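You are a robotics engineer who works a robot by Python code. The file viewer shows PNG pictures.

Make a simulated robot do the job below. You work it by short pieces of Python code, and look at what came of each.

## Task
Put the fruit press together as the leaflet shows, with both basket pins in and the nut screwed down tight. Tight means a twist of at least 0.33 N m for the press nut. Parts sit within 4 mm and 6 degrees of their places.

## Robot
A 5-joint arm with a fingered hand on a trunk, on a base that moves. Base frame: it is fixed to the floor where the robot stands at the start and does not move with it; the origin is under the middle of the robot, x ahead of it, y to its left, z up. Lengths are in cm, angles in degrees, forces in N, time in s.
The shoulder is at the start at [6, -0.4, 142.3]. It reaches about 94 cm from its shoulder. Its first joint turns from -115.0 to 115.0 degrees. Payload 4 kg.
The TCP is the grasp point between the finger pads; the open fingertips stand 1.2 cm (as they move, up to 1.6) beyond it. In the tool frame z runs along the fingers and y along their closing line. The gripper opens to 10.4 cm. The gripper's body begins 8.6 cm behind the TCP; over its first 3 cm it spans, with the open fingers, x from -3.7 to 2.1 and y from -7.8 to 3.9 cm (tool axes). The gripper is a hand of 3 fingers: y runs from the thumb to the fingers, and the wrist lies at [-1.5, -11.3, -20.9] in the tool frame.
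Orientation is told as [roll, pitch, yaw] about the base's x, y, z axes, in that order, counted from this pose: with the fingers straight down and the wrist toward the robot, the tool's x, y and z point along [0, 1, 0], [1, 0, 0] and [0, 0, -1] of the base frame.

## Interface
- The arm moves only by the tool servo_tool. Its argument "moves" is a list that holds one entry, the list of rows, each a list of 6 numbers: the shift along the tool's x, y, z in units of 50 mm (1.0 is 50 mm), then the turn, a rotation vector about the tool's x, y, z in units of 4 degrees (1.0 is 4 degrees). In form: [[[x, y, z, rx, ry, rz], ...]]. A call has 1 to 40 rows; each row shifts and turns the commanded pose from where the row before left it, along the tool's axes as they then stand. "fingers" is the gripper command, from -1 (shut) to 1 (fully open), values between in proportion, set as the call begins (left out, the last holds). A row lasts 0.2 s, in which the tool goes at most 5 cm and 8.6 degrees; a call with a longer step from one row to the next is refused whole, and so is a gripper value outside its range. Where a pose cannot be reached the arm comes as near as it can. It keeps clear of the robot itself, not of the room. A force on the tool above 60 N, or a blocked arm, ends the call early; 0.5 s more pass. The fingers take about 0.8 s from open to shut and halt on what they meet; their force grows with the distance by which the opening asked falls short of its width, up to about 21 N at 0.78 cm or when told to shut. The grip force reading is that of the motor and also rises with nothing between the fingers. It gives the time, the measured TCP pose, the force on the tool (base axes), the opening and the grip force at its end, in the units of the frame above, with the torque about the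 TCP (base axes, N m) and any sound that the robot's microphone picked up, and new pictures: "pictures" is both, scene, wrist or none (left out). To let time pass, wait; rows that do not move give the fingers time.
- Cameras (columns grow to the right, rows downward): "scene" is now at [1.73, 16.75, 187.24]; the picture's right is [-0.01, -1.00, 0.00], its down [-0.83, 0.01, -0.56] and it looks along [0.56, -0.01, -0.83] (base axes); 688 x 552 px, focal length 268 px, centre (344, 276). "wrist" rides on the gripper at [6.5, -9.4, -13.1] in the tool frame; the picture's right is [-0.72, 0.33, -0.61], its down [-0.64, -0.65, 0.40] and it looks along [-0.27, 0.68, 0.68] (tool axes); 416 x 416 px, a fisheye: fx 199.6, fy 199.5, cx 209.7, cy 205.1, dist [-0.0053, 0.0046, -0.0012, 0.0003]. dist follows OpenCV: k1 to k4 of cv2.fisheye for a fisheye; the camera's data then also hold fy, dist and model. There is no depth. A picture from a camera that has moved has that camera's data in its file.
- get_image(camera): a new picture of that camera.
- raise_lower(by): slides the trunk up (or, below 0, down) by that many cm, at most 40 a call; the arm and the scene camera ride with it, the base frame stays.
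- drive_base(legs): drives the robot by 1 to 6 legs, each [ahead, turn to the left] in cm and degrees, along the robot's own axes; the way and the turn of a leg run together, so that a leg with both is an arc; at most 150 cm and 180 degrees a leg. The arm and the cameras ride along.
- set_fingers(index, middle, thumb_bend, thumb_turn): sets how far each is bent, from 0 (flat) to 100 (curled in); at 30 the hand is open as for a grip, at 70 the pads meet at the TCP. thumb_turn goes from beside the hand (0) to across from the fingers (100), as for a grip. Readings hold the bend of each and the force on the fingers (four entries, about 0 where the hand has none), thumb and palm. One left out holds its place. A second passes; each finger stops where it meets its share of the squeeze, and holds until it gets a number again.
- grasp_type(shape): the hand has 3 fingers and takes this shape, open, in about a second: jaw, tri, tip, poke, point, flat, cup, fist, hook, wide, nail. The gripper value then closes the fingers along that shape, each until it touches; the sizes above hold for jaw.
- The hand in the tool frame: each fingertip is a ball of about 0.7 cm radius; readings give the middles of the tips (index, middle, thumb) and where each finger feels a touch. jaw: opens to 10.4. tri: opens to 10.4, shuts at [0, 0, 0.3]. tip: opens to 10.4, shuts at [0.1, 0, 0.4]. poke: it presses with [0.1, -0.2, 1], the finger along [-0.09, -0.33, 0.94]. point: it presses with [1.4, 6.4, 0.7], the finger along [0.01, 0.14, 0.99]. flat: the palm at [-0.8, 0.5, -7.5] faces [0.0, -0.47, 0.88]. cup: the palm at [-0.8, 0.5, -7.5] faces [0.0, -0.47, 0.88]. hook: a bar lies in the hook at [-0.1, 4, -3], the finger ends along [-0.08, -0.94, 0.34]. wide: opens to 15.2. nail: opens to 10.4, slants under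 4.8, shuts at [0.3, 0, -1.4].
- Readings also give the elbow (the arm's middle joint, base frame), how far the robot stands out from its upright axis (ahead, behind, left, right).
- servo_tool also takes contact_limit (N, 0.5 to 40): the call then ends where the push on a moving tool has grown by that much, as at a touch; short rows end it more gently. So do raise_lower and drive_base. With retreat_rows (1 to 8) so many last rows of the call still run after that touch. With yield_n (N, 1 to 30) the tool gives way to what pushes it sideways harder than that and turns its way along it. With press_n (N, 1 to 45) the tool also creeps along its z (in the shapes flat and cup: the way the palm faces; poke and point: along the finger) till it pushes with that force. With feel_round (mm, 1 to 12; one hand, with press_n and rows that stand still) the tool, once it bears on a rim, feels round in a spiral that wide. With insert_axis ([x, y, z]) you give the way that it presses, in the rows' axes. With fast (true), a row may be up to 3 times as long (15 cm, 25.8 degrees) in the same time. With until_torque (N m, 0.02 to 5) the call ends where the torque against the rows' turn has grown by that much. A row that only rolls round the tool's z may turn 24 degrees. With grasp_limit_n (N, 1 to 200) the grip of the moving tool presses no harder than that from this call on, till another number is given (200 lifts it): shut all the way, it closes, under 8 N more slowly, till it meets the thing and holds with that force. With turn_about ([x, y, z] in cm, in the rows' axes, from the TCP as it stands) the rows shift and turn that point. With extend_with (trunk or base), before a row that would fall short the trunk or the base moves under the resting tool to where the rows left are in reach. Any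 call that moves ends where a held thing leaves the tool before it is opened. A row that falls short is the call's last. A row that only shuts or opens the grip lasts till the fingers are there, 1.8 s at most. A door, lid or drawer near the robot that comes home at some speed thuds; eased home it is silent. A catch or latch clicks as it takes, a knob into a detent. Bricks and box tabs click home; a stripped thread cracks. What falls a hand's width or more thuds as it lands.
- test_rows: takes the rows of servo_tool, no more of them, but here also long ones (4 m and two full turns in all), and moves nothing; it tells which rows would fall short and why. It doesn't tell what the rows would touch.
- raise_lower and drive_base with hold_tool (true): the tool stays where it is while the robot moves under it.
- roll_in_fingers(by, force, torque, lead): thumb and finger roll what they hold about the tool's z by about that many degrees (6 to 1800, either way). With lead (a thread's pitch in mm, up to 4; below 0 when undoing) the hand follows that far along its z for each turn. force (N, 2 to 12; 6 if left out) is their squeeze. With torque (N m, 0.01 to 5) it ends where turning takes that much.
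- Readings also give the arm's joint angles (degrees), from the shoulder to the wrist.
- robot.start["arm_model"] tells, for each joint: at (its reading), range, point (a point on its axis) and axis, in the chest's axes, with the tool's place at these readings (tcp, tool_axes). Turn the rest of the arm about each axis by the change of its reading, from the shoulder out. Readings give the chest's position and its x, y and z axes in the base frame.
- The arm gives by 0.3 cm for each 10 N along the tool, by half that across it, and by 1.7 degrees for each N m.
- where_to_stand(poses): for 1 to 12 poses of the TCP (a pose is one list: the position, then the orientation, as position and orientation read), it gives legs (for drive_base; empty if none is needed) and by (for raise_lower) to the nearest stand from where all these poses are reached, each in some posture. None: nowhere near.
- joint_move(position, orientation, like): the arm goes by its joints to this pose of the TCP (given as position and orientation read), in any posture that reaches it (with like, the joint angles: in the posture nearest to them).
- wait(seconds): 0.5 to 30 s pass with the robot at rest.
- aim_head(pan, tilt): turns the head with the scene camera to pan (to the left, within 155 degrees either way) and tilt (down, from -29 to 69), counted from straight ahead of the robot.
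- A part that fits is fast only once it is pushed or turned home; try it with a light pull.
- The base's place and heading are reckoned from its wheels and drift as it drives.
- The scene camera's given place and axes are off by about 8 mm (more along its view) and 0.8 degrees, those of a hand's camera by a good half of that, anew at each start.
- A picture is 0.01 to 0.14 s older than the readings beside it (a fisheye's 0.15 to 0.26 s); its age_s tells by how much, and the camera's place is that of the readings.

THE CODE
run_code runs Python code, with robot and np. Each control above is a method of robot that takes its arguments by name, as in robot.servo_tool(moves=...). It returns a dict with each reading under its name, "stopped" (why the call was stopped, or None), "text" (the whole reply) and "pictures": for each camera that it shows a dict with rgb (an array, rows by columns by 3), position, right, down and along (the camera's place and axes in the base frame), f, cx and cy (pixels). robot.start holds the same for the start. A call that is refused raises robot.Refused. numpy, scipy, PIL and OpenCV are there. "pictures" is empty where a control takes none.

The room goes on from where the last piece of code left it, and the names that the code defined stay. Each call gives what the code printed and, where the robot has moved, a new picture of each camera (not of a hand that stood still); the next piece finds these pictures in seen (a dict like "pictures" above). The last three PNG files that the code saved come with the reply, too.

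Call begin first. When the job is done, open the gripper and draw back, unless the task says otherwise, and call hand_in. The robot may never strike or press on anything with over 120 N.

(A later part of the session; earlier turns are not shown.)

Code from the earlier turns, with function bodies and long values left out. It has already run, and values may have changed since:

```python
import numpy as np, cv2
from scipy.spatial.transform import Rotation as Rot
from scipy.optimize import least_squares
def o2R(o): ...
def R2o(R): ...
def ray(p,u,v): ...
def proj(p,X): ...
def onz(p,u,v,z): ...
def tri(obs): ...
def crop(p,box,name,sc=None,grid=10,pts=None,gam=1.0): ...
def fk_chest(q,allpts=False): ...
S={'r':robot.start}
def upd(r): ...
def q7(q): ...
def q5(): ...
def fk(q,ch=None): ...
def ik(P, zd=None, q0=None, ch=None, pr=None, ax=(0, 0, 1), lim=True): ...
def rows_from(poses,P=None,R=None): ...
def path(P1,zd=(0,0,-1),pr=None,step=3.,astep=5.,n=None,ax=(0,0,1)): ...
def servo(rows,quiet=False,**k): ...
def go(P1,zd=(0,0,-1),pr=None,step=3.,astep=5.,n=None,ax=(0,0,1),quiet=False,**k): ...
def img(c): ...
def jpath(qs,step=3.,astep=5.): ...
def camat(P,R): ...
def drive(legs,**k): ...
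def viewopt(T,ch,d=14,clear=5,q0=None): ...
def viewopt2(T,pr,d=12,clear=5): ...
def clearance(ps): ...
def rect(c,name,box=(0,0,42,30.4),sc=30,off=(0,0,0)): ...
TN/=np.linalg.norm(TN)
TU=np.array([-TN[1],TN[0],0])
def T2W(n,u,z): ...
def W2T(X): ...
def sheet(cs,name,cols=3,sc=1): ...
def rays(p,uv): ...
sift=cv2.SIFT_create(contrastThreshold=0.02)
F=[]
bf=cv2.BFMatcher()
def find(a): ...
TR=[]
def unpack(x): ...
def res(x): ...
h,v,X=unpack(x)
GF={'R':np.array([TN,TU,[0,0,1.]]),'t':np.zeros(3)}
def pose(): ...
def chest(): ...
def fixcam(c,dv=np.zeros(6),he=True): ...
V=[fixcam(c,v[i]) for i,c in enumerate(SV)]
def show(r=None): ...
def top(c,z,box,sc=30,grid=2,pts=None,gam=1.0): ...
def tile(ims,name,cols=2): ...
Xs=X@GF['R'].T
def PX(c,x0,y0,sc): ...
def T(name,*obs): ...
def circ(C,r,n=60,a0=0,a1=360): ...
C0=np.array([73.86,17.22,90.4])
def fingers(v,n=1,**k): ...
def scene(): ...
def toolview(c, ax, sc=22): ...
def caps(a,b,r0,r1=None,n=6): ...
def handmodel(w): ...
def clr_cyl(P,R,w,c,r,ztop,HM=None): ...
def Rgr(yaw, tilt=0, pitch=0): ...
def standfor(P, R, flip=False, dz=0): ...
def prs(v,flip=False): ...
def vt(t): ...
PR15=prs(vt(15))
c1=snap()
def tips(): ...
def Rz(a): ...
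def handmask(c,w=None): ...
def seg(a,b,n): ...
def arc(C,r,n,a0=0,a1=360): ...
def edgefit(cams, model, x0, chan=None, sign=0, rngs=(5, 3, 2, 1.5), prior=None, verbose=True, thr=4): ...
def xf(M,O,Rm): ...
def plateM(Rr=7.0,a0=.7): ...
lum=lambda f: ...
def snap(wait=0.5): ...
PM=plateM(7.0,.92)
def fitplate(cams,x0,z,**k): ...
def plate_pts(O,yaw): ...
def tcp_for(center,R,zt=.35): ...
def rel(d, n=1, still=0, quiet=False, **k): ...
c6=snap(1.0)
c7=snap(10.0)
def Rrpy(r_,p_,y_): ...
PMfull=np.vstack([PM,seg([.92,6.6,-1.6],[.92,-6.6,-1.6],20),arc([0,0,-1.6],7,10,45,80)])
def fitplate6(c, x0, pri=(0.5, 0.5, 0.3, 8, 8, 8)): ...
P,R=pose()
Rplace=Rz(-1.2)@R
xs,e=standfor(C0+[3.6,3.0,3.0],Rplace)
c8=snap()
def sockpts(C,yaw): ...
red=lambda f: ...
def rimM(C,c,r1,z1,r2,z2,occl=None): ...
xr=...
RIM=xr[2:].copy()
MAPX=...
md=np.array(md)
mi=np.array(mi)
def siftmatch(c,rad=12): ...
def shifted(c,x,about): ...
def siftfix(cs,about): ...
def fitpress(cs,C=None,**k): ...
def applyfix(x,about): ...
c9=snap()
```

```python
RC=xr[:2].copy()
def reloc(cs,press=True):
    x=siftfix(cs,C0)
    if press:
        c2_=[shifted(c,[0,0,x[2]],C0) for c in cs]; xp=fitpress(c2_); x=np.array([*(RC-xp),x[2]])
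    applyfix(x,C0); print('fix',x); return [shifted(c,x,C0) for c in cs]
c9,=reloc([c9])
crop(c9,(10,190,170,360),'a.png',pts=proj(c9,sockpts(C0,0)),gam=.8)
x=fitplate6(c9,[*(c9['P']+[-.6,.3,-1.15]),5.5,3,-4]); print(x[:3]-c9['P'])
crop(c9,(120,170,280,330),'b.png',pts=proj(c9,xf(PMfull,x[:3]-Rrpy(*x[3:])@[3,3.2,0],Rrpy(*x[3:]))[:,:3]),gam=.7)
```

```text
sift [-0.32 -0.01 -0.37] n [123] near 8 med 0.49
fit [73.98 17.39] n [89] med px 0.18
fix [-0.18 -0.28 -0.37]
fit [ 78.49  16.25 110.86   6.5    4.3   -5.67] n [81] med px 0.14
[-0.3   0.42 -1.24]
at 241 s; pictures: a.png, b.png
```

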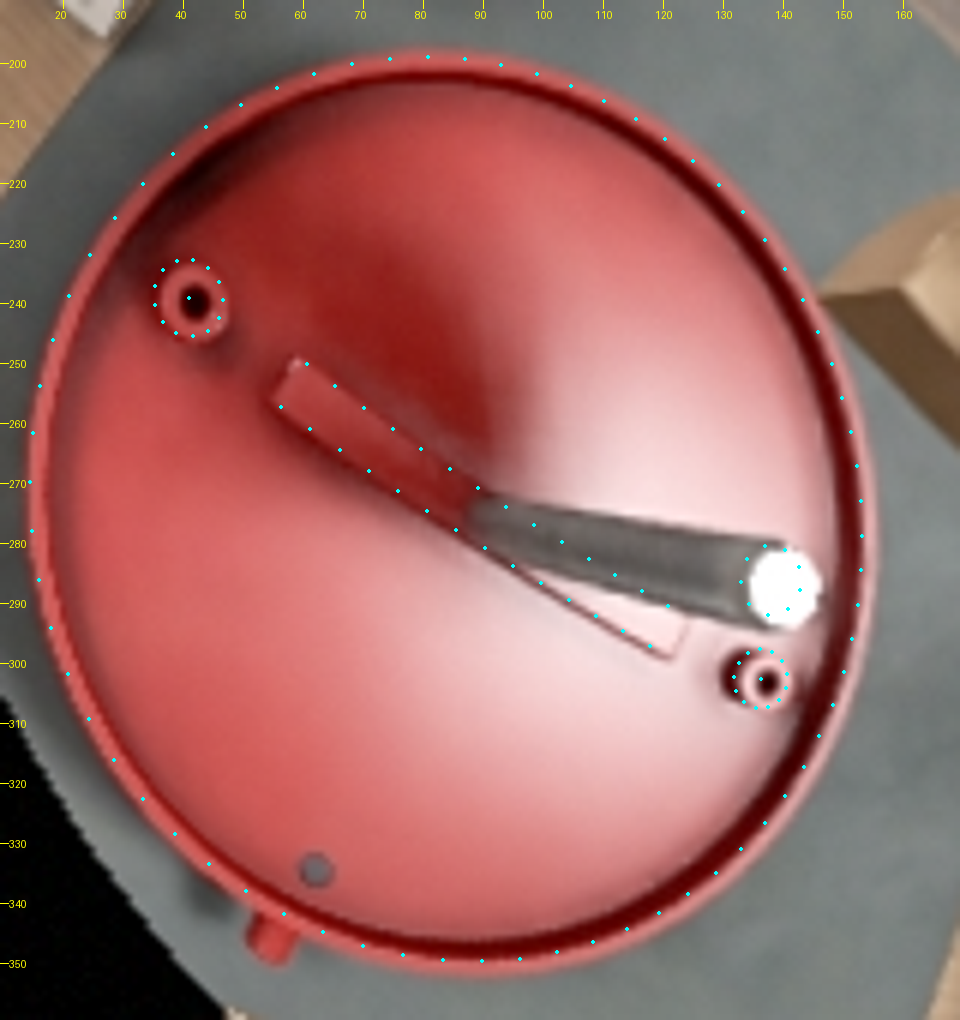

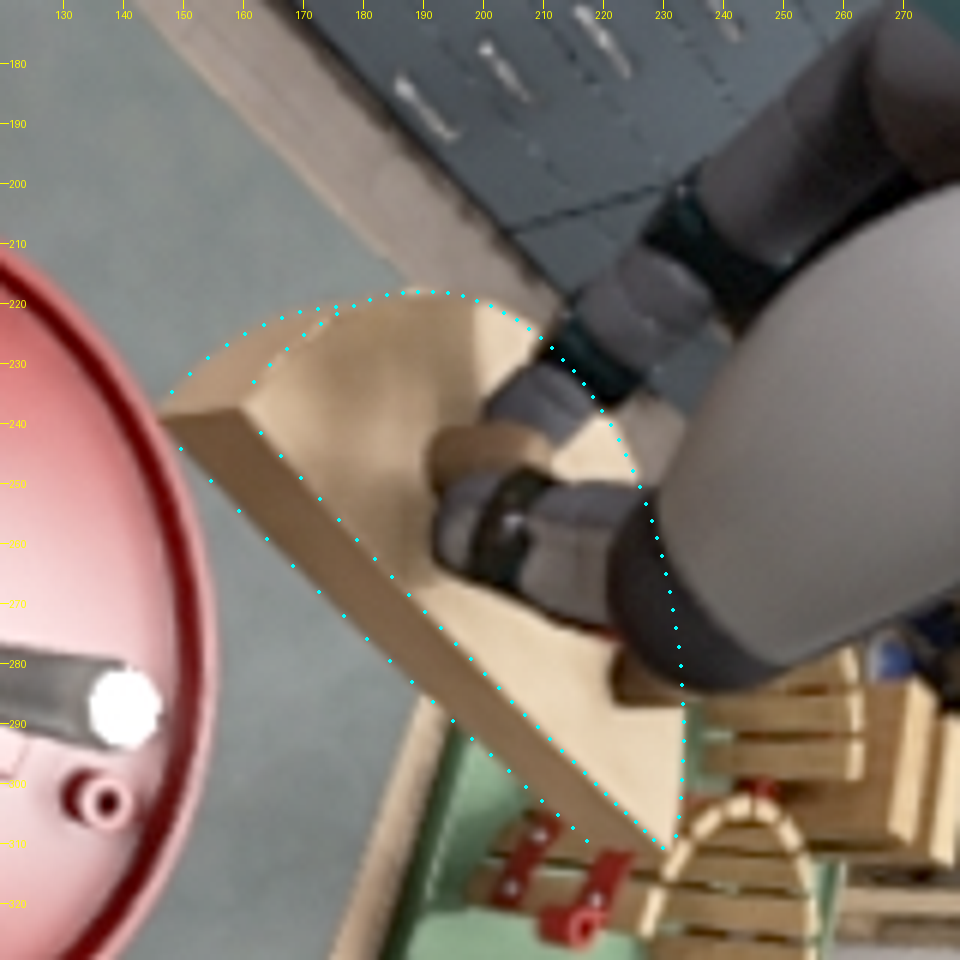

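```python
def ptfix(obs,yaw=False):
    # obs: (cam,u,v), point
    f=lambda x:np.concatenate([proj(shifted(c,[x[0],x[1],x[2]],C0),X_)-[u_,v_] for (c,u_,v_),X_ in obs]+[[x[2]/(1. if yaw else .05)*.3]])
    o=least_squares(f,np.zeros(3)); print('ptfix',o.x,'res',o.fun.round(1)); return o.x
SL=C0+[0,9.4,1.38]; SR=C0+[0,-9.4,1.38]; ST=C0+[0,0,16.15]
a=PX(c9,10,190,6); xp=ptfix([(a(195,302),SL),(a(767,682),SR),(a(785,587),ST)],True)
applyfix(xp,C0); c9=shifted(c9,xp,C0); RC=fitpress([c9])
x=fitplate6(c9,[*(c9['P']+[-.3,.4,-1.2]),6.5,4,-5.6])
def inhand(c,O,Rp): return c['R'].T@(O-c['P']),c['R'].T@Rp
pO,pR=inhand(c9,x[:3],Rrpy(*x[3:]))
def solve_part(pO,pR,O,axis=(1,0,0),dirn=(1,0,0),q0=None):
    # put the part's point at O with its axis along dirn
    def f(q):
        P,R=fk(q); return np.r_[P+R@pO-O,(R@pR@np.array(axis,float)-np.array(dirn,float))*30]
    o=least_squares(f,q5() if q0 is None else q0); q=o.x; P,R=fk(q)
    print('q',q,'P',P,'part rpy',Rot.from_matrix(R@pR).as_euler('xyz',degrees=True),'res',np.abs(o.fun).max().round(3))
    return P,(q[1]+q[2]+q[3],q[4]),R
Pt,pr,Rt=solve_part(pO,pR,C0+[3.7,3.2,1.7+1.5])
print([clr_cyl(Pt+[0,0,dz],Rt,1,C0,.7,106.55) for dz in (-1.5,0,3,6,10)])
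r=go(Pt+[0.3,0,16],pr=pr,quiet=True)
r=go(Pt,pr=pr,step=1.0,contact_limit=4); c10=snap()
x=fitplate6(c10,[*(c10['P']+c10['R']@pO),*Rot.from_matrix(c10['R']@pR).as_euler('xyz',degrees=True)]); print(x[:3]-C0)
crop(c10,(100,140,290,330),'a.png',pts=proj(c10,np.vstack([sockpts(C0,0),xf(PMfull,x[:3]-Rrpy(*x[3:])@[3,3.2,0],Rrpy(*x[3:]))[:,:3]])),gam=.7)
```

```text
ptfix [-0.02  0.24  0.1 ] res [ 0.3  0.2  0.  -0.  -0.2 -0.1  0. ]
fit [73.78 17.34] n [89] med px 0.19
fit [ 78.48  16.49 110.85   6.48   4.32  -5.58] n [81] med px 0.14
q [-68.46  61.36  95.18 -21.59 -27.06] P [77.8  20.12 94.89] part rpy [ 2.47 -0.   -0.  ] res 0.001
[(np.float64(2.4), [0.0, -2.0, -2.9]), (np.float64(2.4), [0.0, -2.0, -2.9]), (np.float64(2.4), [0.0, -2.0, -2.9]), (np.float64(2.4), [0.0, -2.0, -2.9]), (np.float64(2.4), [0.0, -1.7, -1.8])]
t 249.1 P [77.93 19.96 94.85] o [-18.8  -4.7  -0.7] F [1.  0.3 0. ] M [0.   0.   0.01] w 0.48 gf 20.7 ff [19.2, 0.0, 0.0, 0.0, 19.4, 0.1] q [-68.4  61.7  94.7 -21.7 -27.1] stop None
   | touch: [[0.19, 0.23, 0.31], -, [0.11, -0.98, 0.19]]
fit [77.45 20.48 93.65  4.48  0.92  1.92] n [72] med px 0.13
[3.59 3.26 3.25]
at 250 s; pictures: scene, wrist, a.png
```

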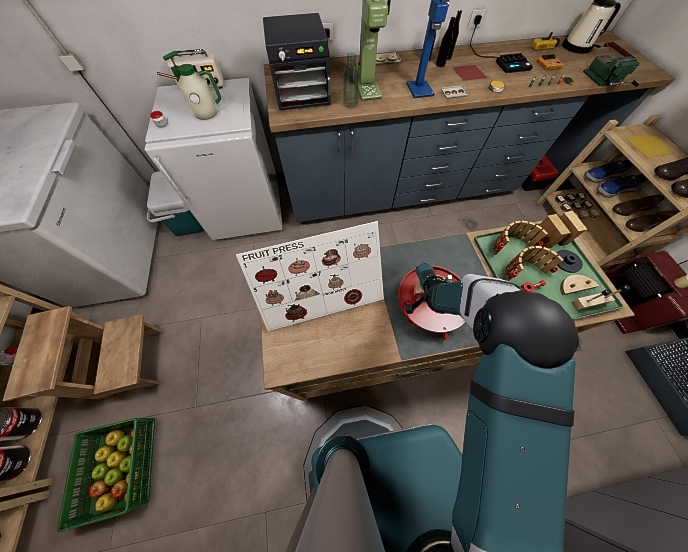

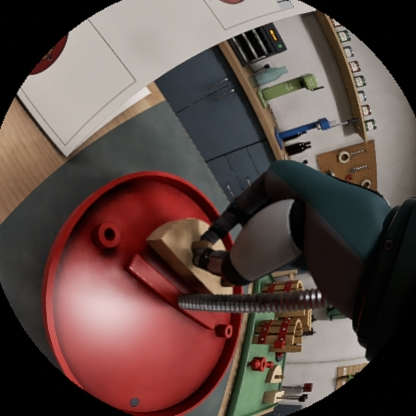

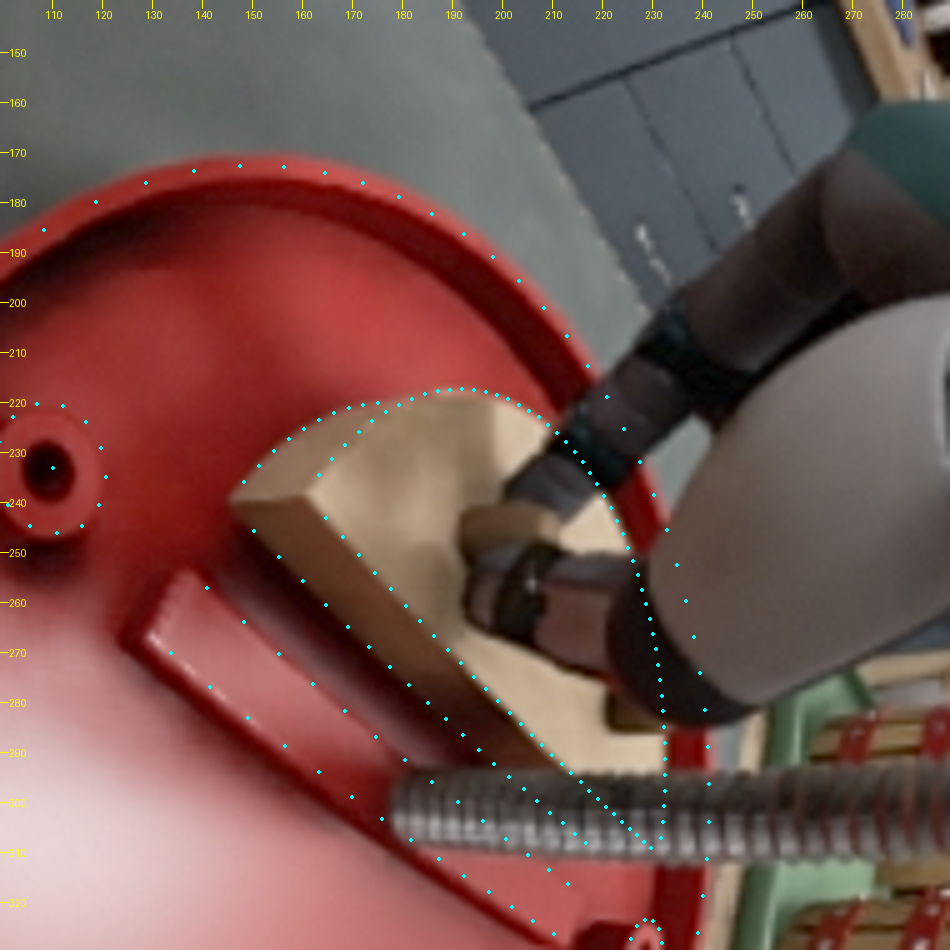

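```python
r=rel([-.2,-.05,-2.0],n=12,contact_limit=4); c11=snap(); show()
def platecheck(c,x0,name='a.png',box=(100,140,290,330)):
    x=fitplate6(c,x0); O=x[:3]-Rrpy(*x[3:])@[3,3.2,0]; print('peg',x[:3]-C0,'centre',O-C0)
    crop(c,box,name,pts=proj(c,np.vstack([sockpts(C0,0),xf(PMfull,O,Rrpy(*x[3:]))[:,:3]])),gam=.7); return x
x=platecheck(c11,[*(c11['P']+c11['R']@pO),1,0,1.5])
```

```text
t 252.1 P [77.97 20.04 93.59] o [-19.   -4.6  -0.7] F [-0.5 -0.   0.9] M [ 0.02 -0.02  0.01] w 0.52 gf 20.8 ff [19.5, 0.0, 0.1, 0.1, 20.4, 0.0] q [-68.3  63.4  93.8 -22.4 -27.2] stop stopped in row 10: the force on the tool changed by as much as was asked; the commanded pose now lies on the row's line, as far along as the tool got
   | touch: [[0.25, 0.21, 0.43], -, [0.06, -1.1, 0.18]]
   | stopped in row 10: the force on the tool changed by as much as was asked; the commanded pose now lies on the row's line, as far along as the tool got
t 252.6 P [77.97 20.04 93.59] o [-19.   -4.6  -0.7] F [-0.3  0.4  0.9] M [-0.02  0.01 -0.03] w 0.52 gf 20.8 ff [19.4, 0.1, 0.1, 0.0, 20.2, 0.1] q [-68.3  63.4  93.8 -22.4 -27.2] stop None
   | mean force: [0.28, -0.54, 0.82]
   | touch: [[0.18, 0.2, 0.38], -, [0.06, -0.94, 0.18]]
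fit [77.44 20.25 92.34  0.12  1.17  1.99] n [70] med px 0.14
peg [3.58 3.03 1.94] centre [ 0.69 -0.27  2.  ]
at 253 s; pictures: scene, wrist, a.png
```

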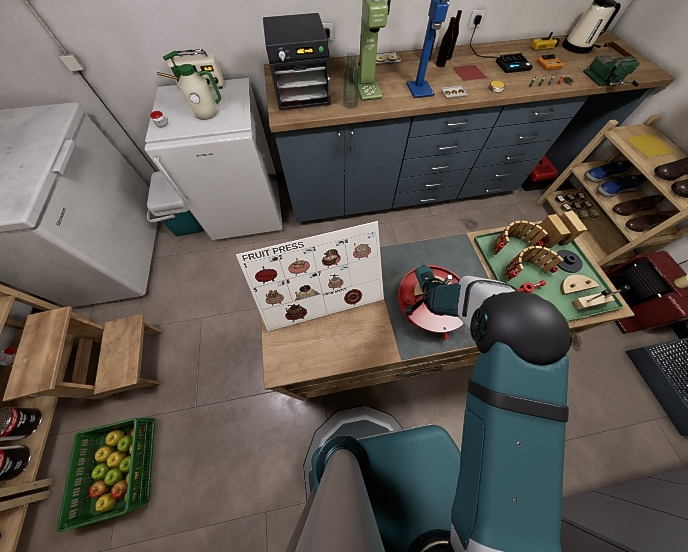

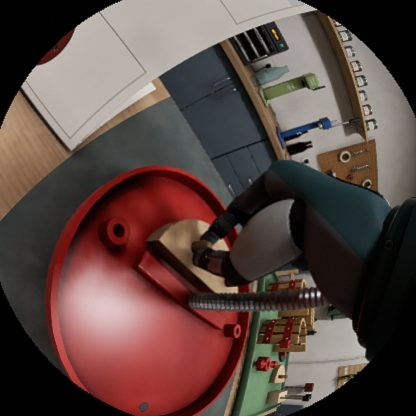

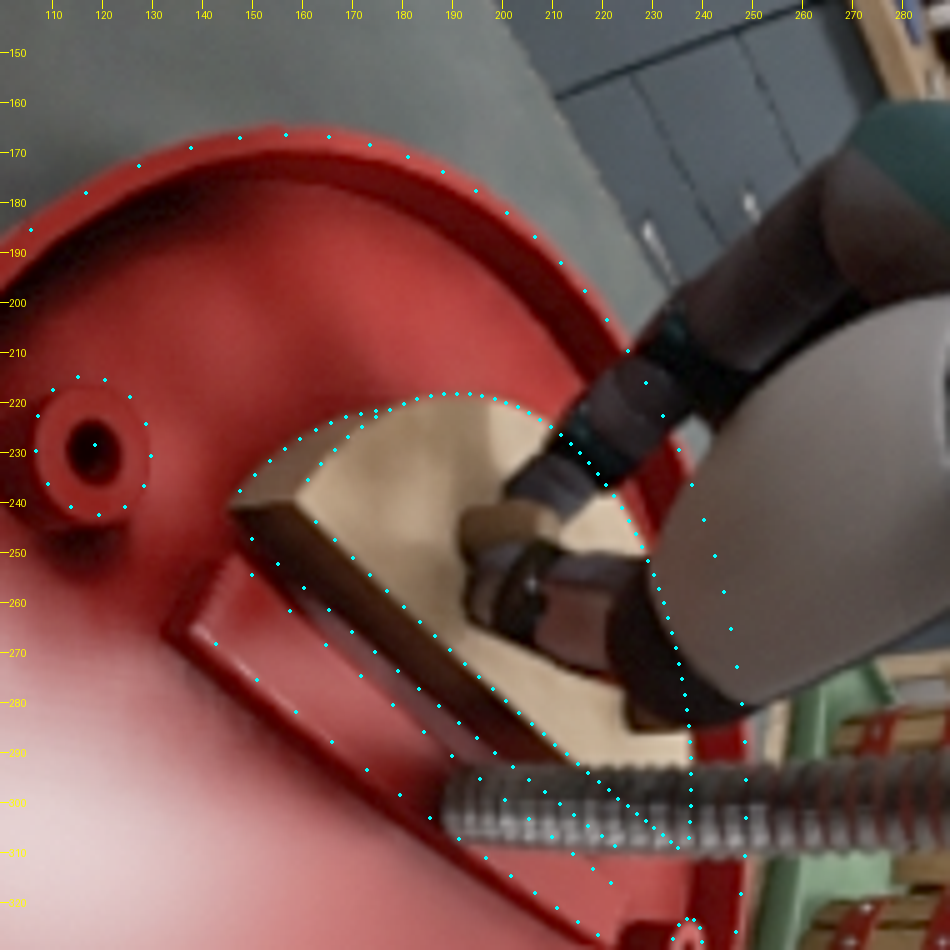

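```python
def relpr(d,dpr=(0,0),n=1,still=0,quiet=False,**k):
    q=q5(); P0,R0_=fk(q); pr=np.array((q[1]+q[2]+q[3],q[4])); out=[]; d=np.array(d,float)
    for i in range(1,n+1):
        q,e=ik(P0+d*i/n,pr=pr+np.array(dpr)*i/n,q0=q); out.append((P0+d*i/n,fk(q)[1]))
    return servo(rows_from(out,P0,R0_)+[[0]*6]*still,quiet=quiet,**k)
r=relpr([-.6,.15,0.03],(0,1.8),n=5,still=2,contact_limit=5); c12=snap()
x=platecheck(c12,[*(x[:3]+[-.6,.15,0]),0,1,.3])
```

```text
t 254.2 P [77.22 20.09 93.63] o [-17.7  -5.2  -2.3] F [ 0.9 -0.4  0. ] M [ 0.01  0.05 -0.04] w 0.52 gf 20.8 ff [19.3, 0.0, 0.0, 0.1, 20.4, 0.1] q [-68.1  62.9  95.4 -23.6 -25.2] stop None
   | mean force: [0.0, -0.01, 0.65]
   | touch: [[0.16, 0.2, 0.4], -, [0.15, -1.06, 0.31]]
fit [77.29 20.17 91.84  0.72 -1.22  0.59] n [71] med px 0.22
peg [3.43 2.95 1.44] centre [ 0.47 -0.28  1.34]
at 255 s; pictures: scene, wrist, a.png
```

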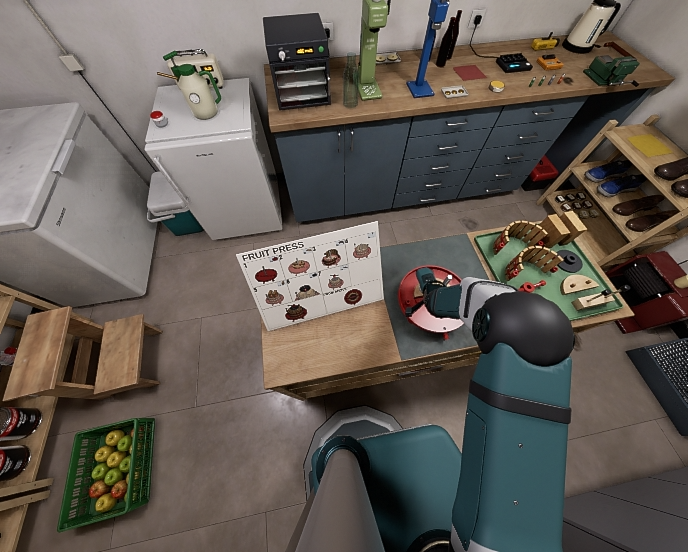

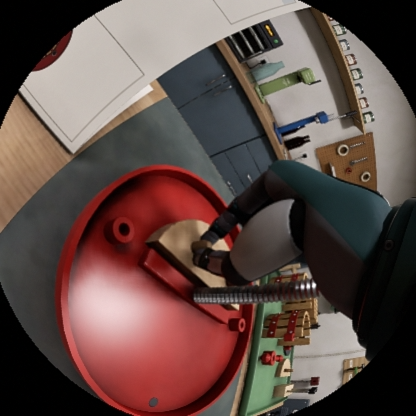

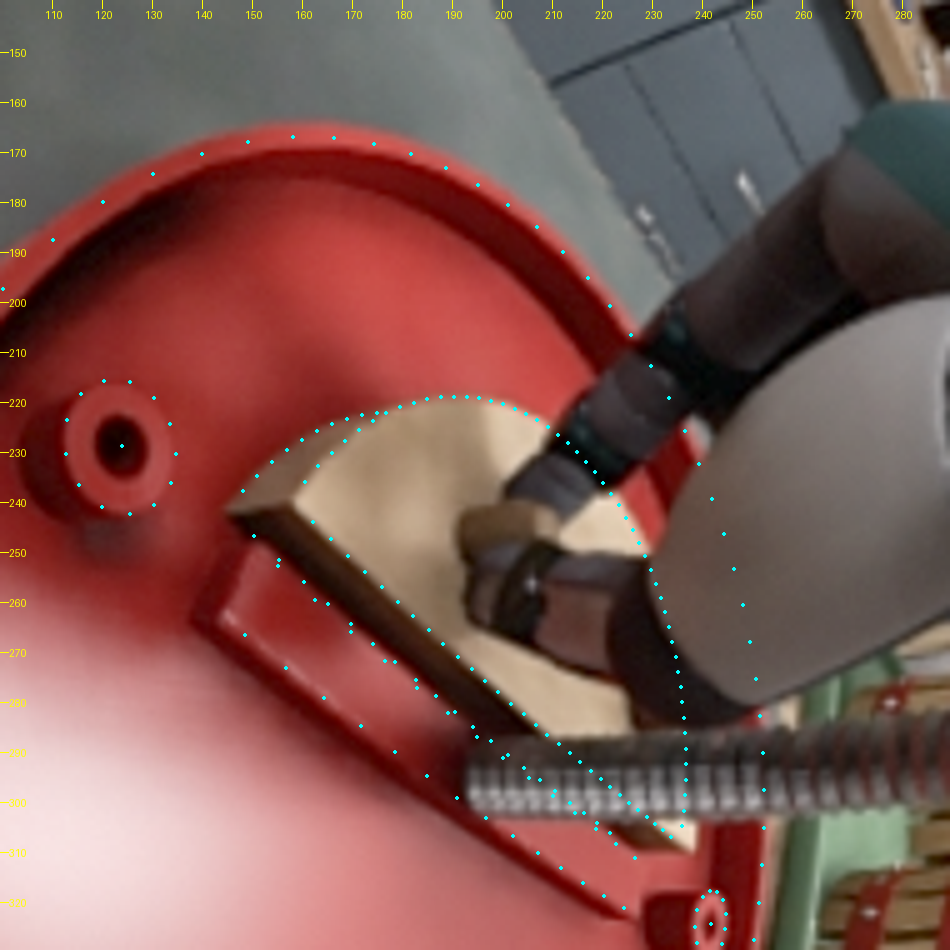

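```python
a=PX(c12,100,140,5)
for z in (92.0,92.15,92.3):
    L_=onz(*a(294,507),z)-C0; R_=onz(*a(696,851),z)-C0; print(z,L_,R_,np.linalg.norm(L_-R_),(L_+R_)/2, 'bot',onz(*a(227,513),z-1.65)-C0)
    print(fitplate([c12],[74,17.1,0],z,rngs=(3,2,1.5))[:2]-C0[:2])
print(onz(*a(608,447),91.78)-C0 if False else onz(*a(121,447),91.78)-C0)
```

```text
92.0 [1.16 6.67 1.6 ] [ 1.35 -7.46  1.6 ] 14.135943144016155 [ 1.26 -0.4   1.6 ] bot [ 1.27  6.73 -0.05]
fit [74.17 17.03  0.21] n [39] med px 0.18
[ 0.31 -0.19]
92.15 [1.06 6.77 1.75] [ 1.25 -7.18  1.75] 13.943945172969675 [ 1.15 -0.2   1.75] bot [1.18 6.81 0.1 ]
fit [74.06 17.11  0.24] n [37] med px 0.15
[ 0.2  -0.11]
92.3 [0.96 6.86 1.9 ] [ 1.14 -6.89  1.9 ] 13.751947201923208 [ 1.05 -0.01  1.9 ] bot [1.09 6.89 0.25]
fit [73.95 17.21  0.12] n [38] med px 0.23
[ 0.09 -0.01]
[-0.02  9.4   1.38]
at 255 s; pictures: none, as the robot has not moved
```

```python
r=relpr([-.22,.12,0.0],(0,.3),n=2,still=2,contact_limit=5)
r=fingers(-0.5,n=2); show()
r=rel([0,0.3,4],n=5,quiet=True); r=rel([0,0.5,14],n=6,quiet=True)
r=go([83,12,111],pr=(150,0),quiet=True); c13=snap()
def hole(c,Xp,r_=.42,dark=True):
    # centre of a dark hole near the predicted place, on its level plane
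    x=edgefit([c],lambda x,c:arc([x[0],x[1],Xp[2]],x[2],24),[Xp[0],Xp[1],r_],chan=lambda f:f[...,0],sign=1,rngs=(3,2,1.5),prior=(5,5,.05),verbose=False)
    return x
print(hole(c13,SL)-[*SL[:2],0],hole(c13,SR)-[*SR[:2],0],fitpress([c13])-RC)
print(fitplate([c13],[73.9,17.2,0],92.2)[:2]-C0[:2])
tile([top(c13,92.2,(61,87,4,30),sc=36,pts=np.vstack([sockpts(C0,0),plate_pts([*C0[:2],92.2],0)]))],'a.png',1)
```

```text
t 255.8 P [77.01 20.31 93.58] o [-17.7  -5.2  -2.3] F [ 0.4  0.4 -0.9] M [0. 0. 0.] w 0.52 gf 21.2 ff [18.9, 0.0, 0.0, 0.0, 19.7, 0.0] q [-68.1  62.7  95.9 -23.9 -25.2] stop None
   | mean force: [0.0, 0.39, -0.63]
   | touch: [[0.15, 0.2, 0.43], -, [0.09, -0.97, 0.12]]
t 257.3 P [77.  20.3 93.6] o [-17.7  -5.2  -2.3] F [0.9 0.5 0.4] M [-0.02 -0.02  0.03] w 2.62 gf 0.0 ff [0.0, 0.0, 0.1, 0.0, 0.1, 0.0] q [-68.1  62.7  95.9 -23.9 -25.2] stop None
   | mean force: [-0.01, 0.12, 0.32]
fit [73.73 17.16] n [88] med px 0.18
[-0.11 -0.14  0.39] [-0.08 -0.11  0.38] [-0.05 -0.19]
fit [73.89 17.15 -0.91] n [80] med px 0.14
[ 0.03 -0.07]
at 263 s; pictures: scene, wrist, a.png
```

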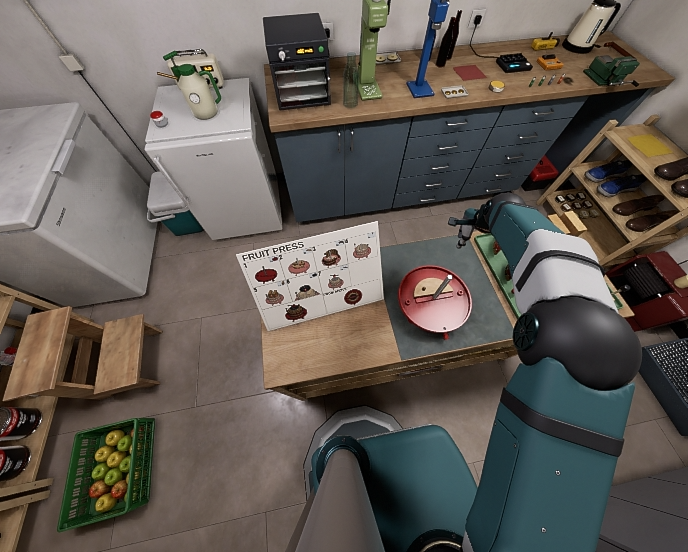

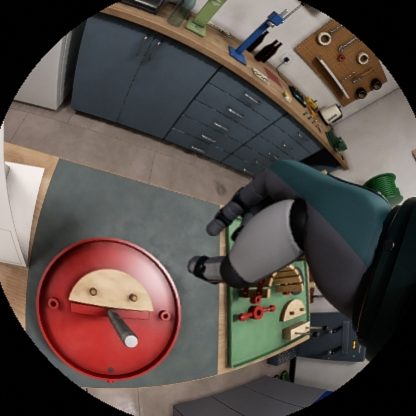

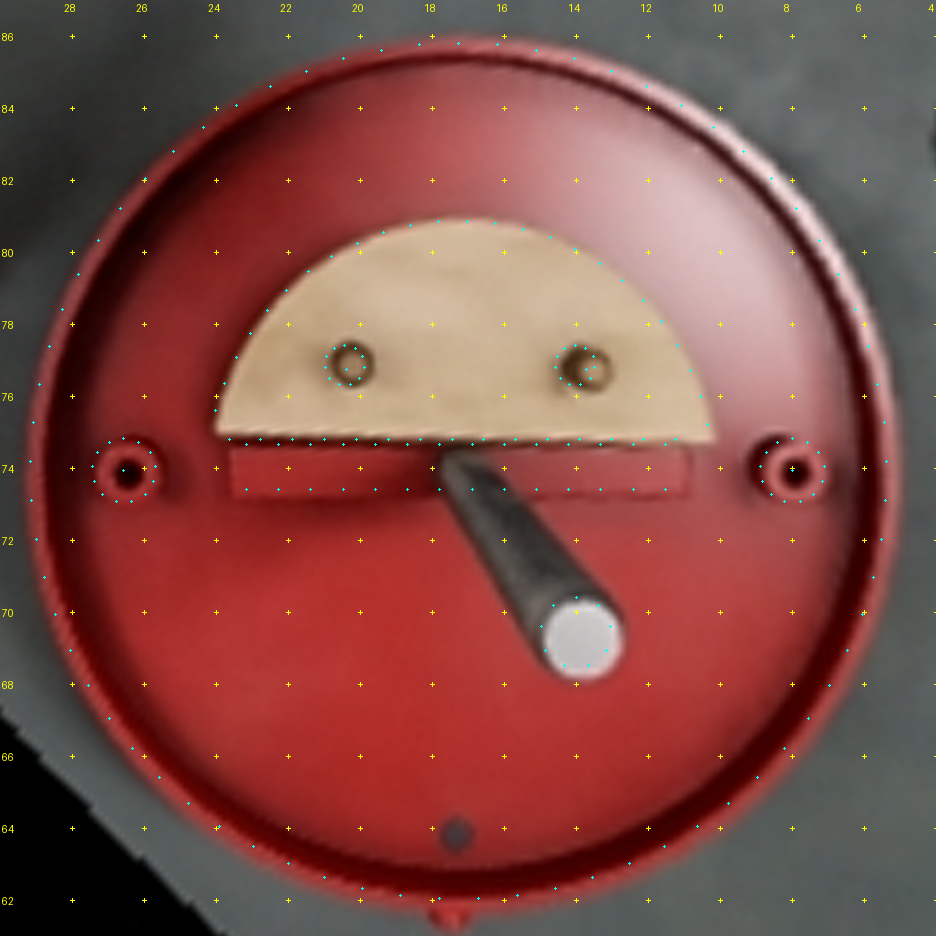

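```python
def basepose():
    b=S['r']['robot x, y, heading']; p=GF['R']@[b[0],b[1],0]+GF['t']; d=GF['R']@[np.cos(np.radians(b[2])),np.sin(np.radians(b[2])),0]
    return np.array([p[0],p[1],np.degrees(np.arctan2(d[1],d[0]))])
print(basepose())
PR15F=prs(vt(15),True)
OB=np.array([66.88,-37.71,88.1]); pegB=OB+Rz(2)@[3,-3.2,0]
r=go([68,20,114],pr=(150,0),quiet=True)
r=drive([[float(basepose()[1]+16.5),0]]); print(basepose())
c,C=chest()
for dz in (0,-5,-10,-15):
    for h_ in (1.3,8,22): print(dz,h_,ik(pegB+[0,0,h_],pr=PR15F,q0=[-70,70,50,90,156],ch=(c+[0,0,dz],C)))
c14=snap(); siftfix([c14],C0)
```

```text
[ 19.59  49.8  -90.18]
t 268.5 P [ 67.8  -46.21 113.84] o [  0.    7.1 -27.4] F [ 0.2  0.3 -0.9] M [ 0.02 -0.02 -0.01] w 2.51 gf 0.0 ff [0.1, 0.1, 0.0, 0.0, 0.0, 0.1] q [-62.5  28.1 111.   10.9  -0.1] stop None
base [23.37, -9.92, -72.8] out [34.1, 28.6, 53.8, 32.6]
[ 19.15 -16.03 -89.88]
0 1.3 (array([-70.11,  99.1 ,  18.77, 101.64, 155.99]), np.float64(2.0845108582876052e-10))
0 8 (array([-70.11,  83.11,  39.55,  96.85, 155.99]), np.float64(3.5018191082384144e-10))
0 22 (array([-70.13,  65.77,  50.17, 103.57, 155.99]), np.float64(1.3796717788610964e-10))
-5 1.3 (array([-70.11,  86.06,  36.51,  96.95, 155.99]), np.float64(1.6874455023750438e-13))
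-5 8 (array([-70.12,  75.8 ,  45.69,  98.02, 155.99]), np.float64(2.1316282072803006e-14))
-5 22 (array([-70.13,  61.6 ,  49.85, 108.07, 155.99]), np.float64(4.1007919985527925e-12))
-10 1.3 (array([-70.12,  78.11,  43.98,  97.43, 155.99]), np.float64(6.394884621840902e-14))
-10 8 (array([-70.12,  69.82,  49.03, 100.67, 155.99]), np.float64(6.670403241885889e-13))
-10 22 (array([-70.13,  58.48,  47.53, 113.5 , 155.99]), np.float64(1.822792341467465e-09))
-15 1.3 (array([-70.12,  71.73,  48.15,  99.63, 155.99]), np.float64(7.280896430443987e-14))
-15 8 (array([-70.13,  64.86,  50.26, 104.4 , 155.99]), np.float64(1.5888218580782548e-14))
-15 22 (array([-70.14,  52.84,  49.91, 115.  , 155.99]), np.float64(1.1568758733279914))
sift [ 0.26 -0.57 -0.66] n [239] near 20 med 0.42
at 269 s; pictures: scene, wrist
```

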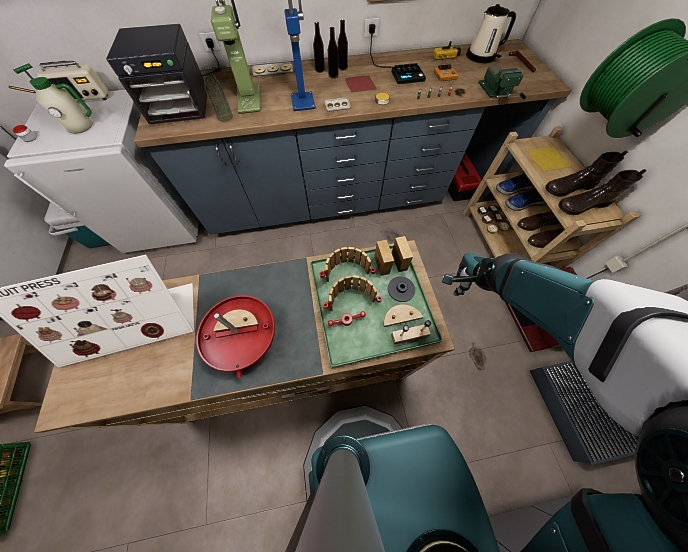

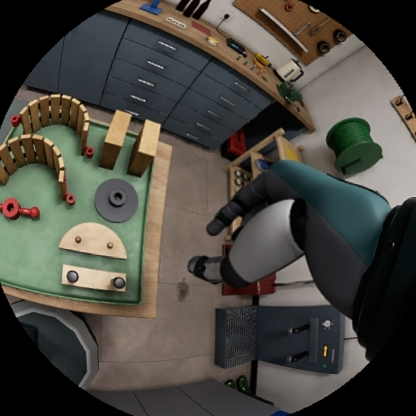

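```python
c14,=reloc([c14],press=False); xb=fitplate([c14],[66.88,-37.71,2],88.1)
r=upd(robot.raise_lower(by=-5))
pegB=np.array([xb[0],xb[1],88.1])+Rz(xb[2])@[3,-3.2,0]
ps=path(pegB+[0,0,20],pr=PR15F,astep=8); print(len(ps),robot.test_rows(moves=[rows_from(ps)[:40]])['text'])
print(min((P+handmodel(3)[:,:3]@R.T)[:,2].min() for P,R in ps))
r=go(pegB+[0,0,20],pr=PR15F,astep=8)
r=go(pegB+[0,0,9],pr=PR15F,step=2); c15=snap(); xb=fitplate([c15],xb,88.1)
crop(c15,(80,140,300,360),'a.png',pts=proj(c15,np.vstack([tips(),plate_pts([xb[0],xb[1],88.1],xb[2])])),gam=.8)
```

```text
sift [ 0.26 -0.57 -0.66] n [239] near 20 med 0.42
fix [ 0.26 -0.57 -0.66]
fit [ 66.98 -37.68   1.99] n [80] med px 0.08
30 every row is in reach
fingertips at the last pose, as now bent (base frame): [[77.6, -18.6, 107.7], [80.1, -18.3, 112.9], [81.7, -17.4, 107.8]]
106.71135711468766
t 276.8 P [ 70.25 -40.83 108.  ] o [-14.9   0.2 179.1] F [ 0.3 -0.8 -0.1] M [-0.03  0.01 -0.01] w 2.51 gf 0.1 ff [0.0, 0.0, 0.1, 0.0, 0.0, 0.0] q [-70.7  64.3  48.  107.1 156. ] stop None
t 278.6 P [ 69.99 -40.89  97.05] o [-15.1   0.  179. ] F [-0.1  0.   0.9] M [0.   0.01 0.02] w 2.51 gf 0.1 ff [0.0, 0.1, 0.0, 0.1, 0.0, 0.1] q [-70.6  75.1  45.3  99.1 155.9] stop None
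fit [ 66.9  -37.52   1.4 ] n [71] med px 0.15
at 279 s; pictures: scene, wrist, a.png
```

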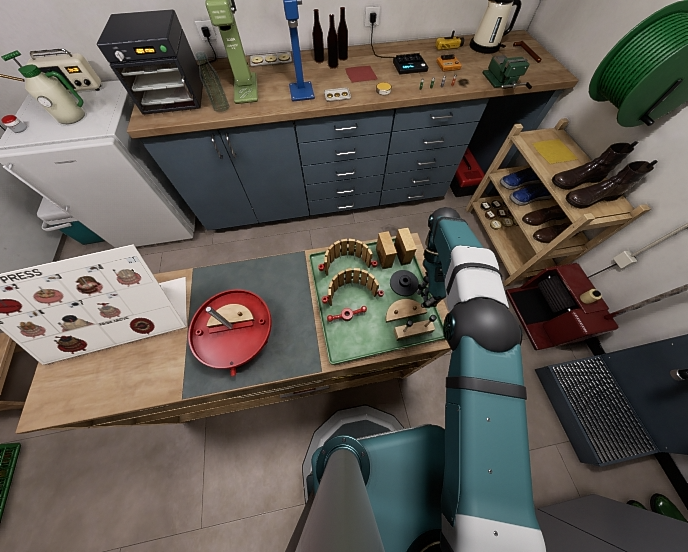

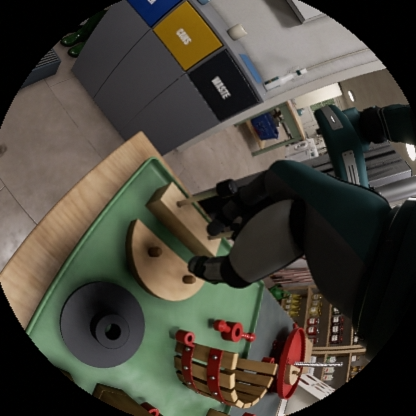

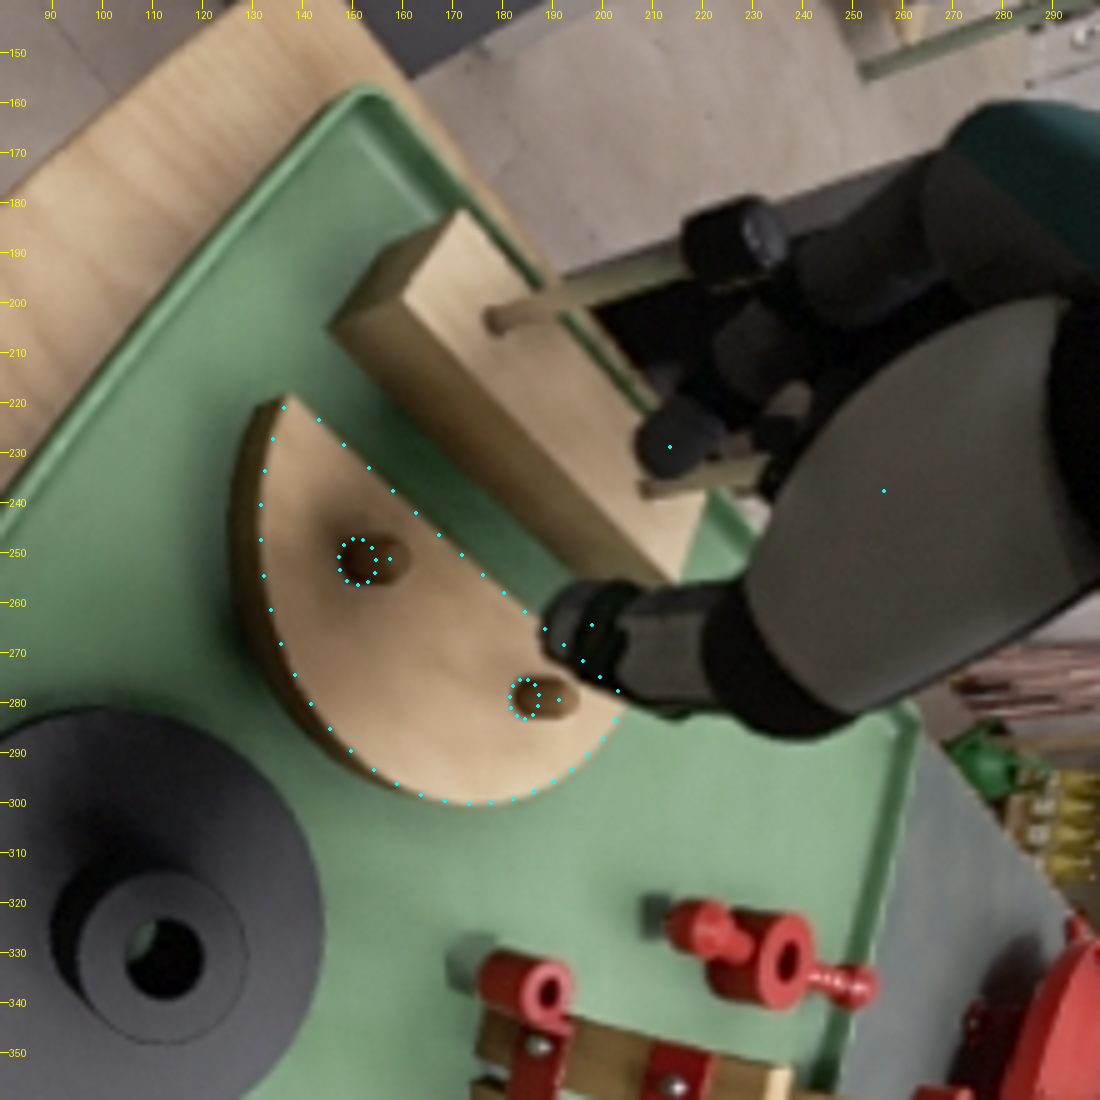

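```python
pegB=np.array([xb[0],xb[1],88.1])+Rz(xb[2])@[3,-3.2,0]
Pg=tcp_for(pegB+[0,0,1.0],pose()[1])
r=go(Pg+[0,0,2],pr=PR15F,step=1.0,contact_limit=3); c16=snap(); xb=fitplate([c16],xb,88.1)
pegB=np.array([xb[0],xb[1],88.1])+Rz(xb[2])@[3,-3.2,0]; Pg=tcp_for(pegB+[0,0,1.0],pose()[1]); d=Pg-pose()[0]; print(d)
crop(c16,(120,170,280,330),'a.png',pts=proj(c16,np.vstack([tips(),plate_pts([xb[0],xb[1],88.1],xb[2])])),gam=.7)
```

```text
t 281.8 P [ 69.95 -40.57  91.53] o [-15.    0.  179.1] F [ 0.2  0.4 -0.3] M [-0.01 -0.05 -0.02] w 2.51 gf 0.0 ff [0.1, 0.1, 0.0, 0.0, 0.0, 0.0] q [-70.8  82.7  39.6  97.2 156. ] stop None
fit [ 66.82 -37.44   1.4 ] n [61] med px 0.13
[-0.07 -0.09 -2.04]
at 282 s; pictures: scene, wrist, a.png
```

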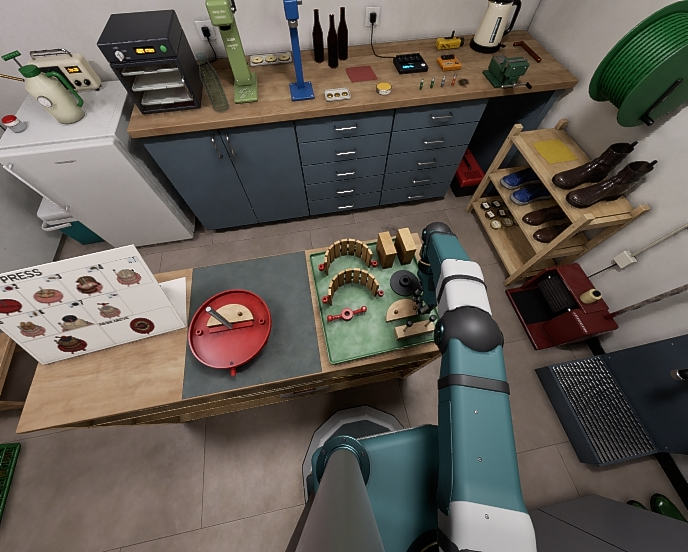

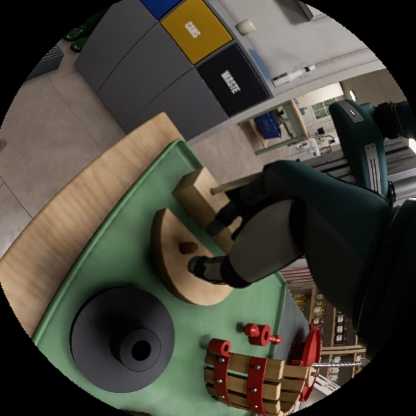

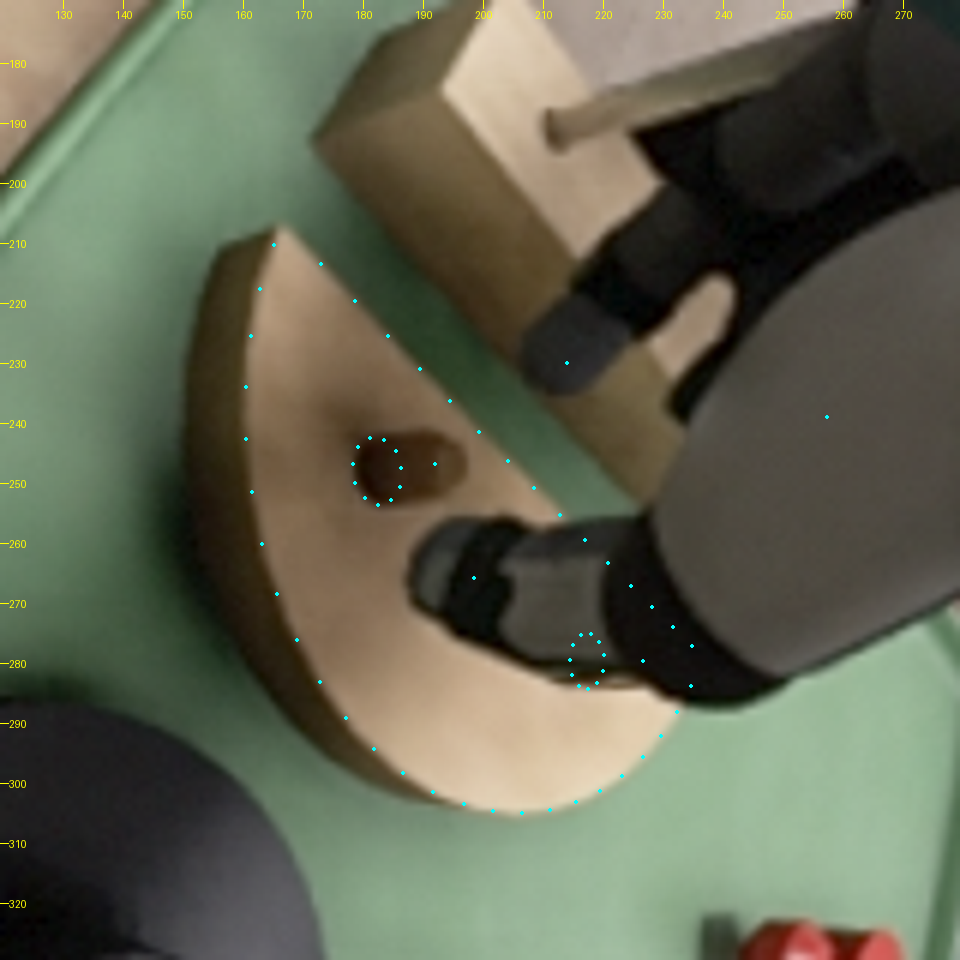

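```python
r=rel([d[0],d[1]-.08,0],n=1,quiet=True)
r=rel([0,0,-2.5],n=14,contact_limit=2)
if abs(r['contact_force'][2])>1.5: r=rel([0,0,.08],n=1,still=2)
r=fingers(-1,n=4); show(); print(r['fingertips'])
r=rel([0,0,2],n=4,still=3); print(r['fingertips'])
c17=snap()
PM2=np.vstack([PM,arc([0,0,-1.7],7,25,-80,10)])
def fitplate6b(c,x0,pri=(.5,.5,.2,8,8,8),M=PM2,**k):
    return edgefit([c],lambda x,c:xf(M,x[:3]-Rrpy(*x[3:])@[3,-3.2,0],Rrpy(*x[3:])),x0,prior=pri,rngs=(4,3,2,1.5))
x=fitplate6b(c17,[*(c17['P']+[0,0,-1.3]),-4,0,1.4]); print(x[:3]-c17['P'])
crop(c17,(120,170,280,330),'a.png',pts=proj(c17,xf(PM2,x[:3]-Rrpy(*x[3:])@[3,-3.2,0],Rrpy(*x[3:]))[:,:3]),gam=.7)
```

```text
t 286.2 P [ 69.81 -40.82  89.56] o [-14.9   0.  178.8] F [ 0.7 -0.   1.2] M [-0.   -0.01  0.03] w 2.53 gf 0.0 ff [0.1, 0.0, 0.0, 0.1, 1.1, 0.0] q [-70.5  86.3  35.7  97.5 156.2] stop stopped in row 13: the force on the tool changed by as much as was asked; the commanded pose now lies on the row's line, as far along as the tool got
   | touch: [-, -, [0.38, -2.42, 1.2]]
   | stopped in row 13: the force on the tool changed by as much as was asked; the commanded pose now lies on the row's line, as far along as the tool got
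t 287.7 P [ 69.82 -40.8   89.54] o [-14.9  -0.1 178.8] F [0.2 0.5 0.8] M [-0.02  0.03  0.  ] w 1.1 gf 12.1 ff [7.8, 0.0, 0.0, 0.0, 7.6, 0.1] q [-70.5  86.4  35.5  97.6 156.2] stop None
   | mean force: [-0.08, -0.04, 0.78]
   | touch: [[0.03, 0.62, 0.39], -, [-0.08, -0.48, 0.22]]
[[0.12, 1.05, 0.35], [-0.78, -0.35, -5.29], [0.01, -1.11, 0.14]]
t 288.9 P [ 69.76 -40.91  90.61] o [-14.9  -0.1 178.8] F [ 0.  -0.6  0.6] M [0.01 0.03 0.01] w 0.0 gf 5.3 ff [0.0, 0.0, 0.0, 0.0, 0.0, 0.0] q [-70.5  84.3  37.9  97.2 156.2] stop stopped in row 4: the held thing left the tool; the commanded pose is now the measured one
   | stopped in row 4: the held thing left the tool; the commanded pose is now the measured one
[[0.16, 0.72, 0.44], [-0.88, -0.36, -4.82], [0.01, -0.7, 0.38]]
fit [ 70.17 -40.31  89.58  -2.59  20.88   5.81] n [35] med px 0.4
[ 0.2   0.53 -1.04]
at 289 s; pictures: scene, wrist, a.png
```

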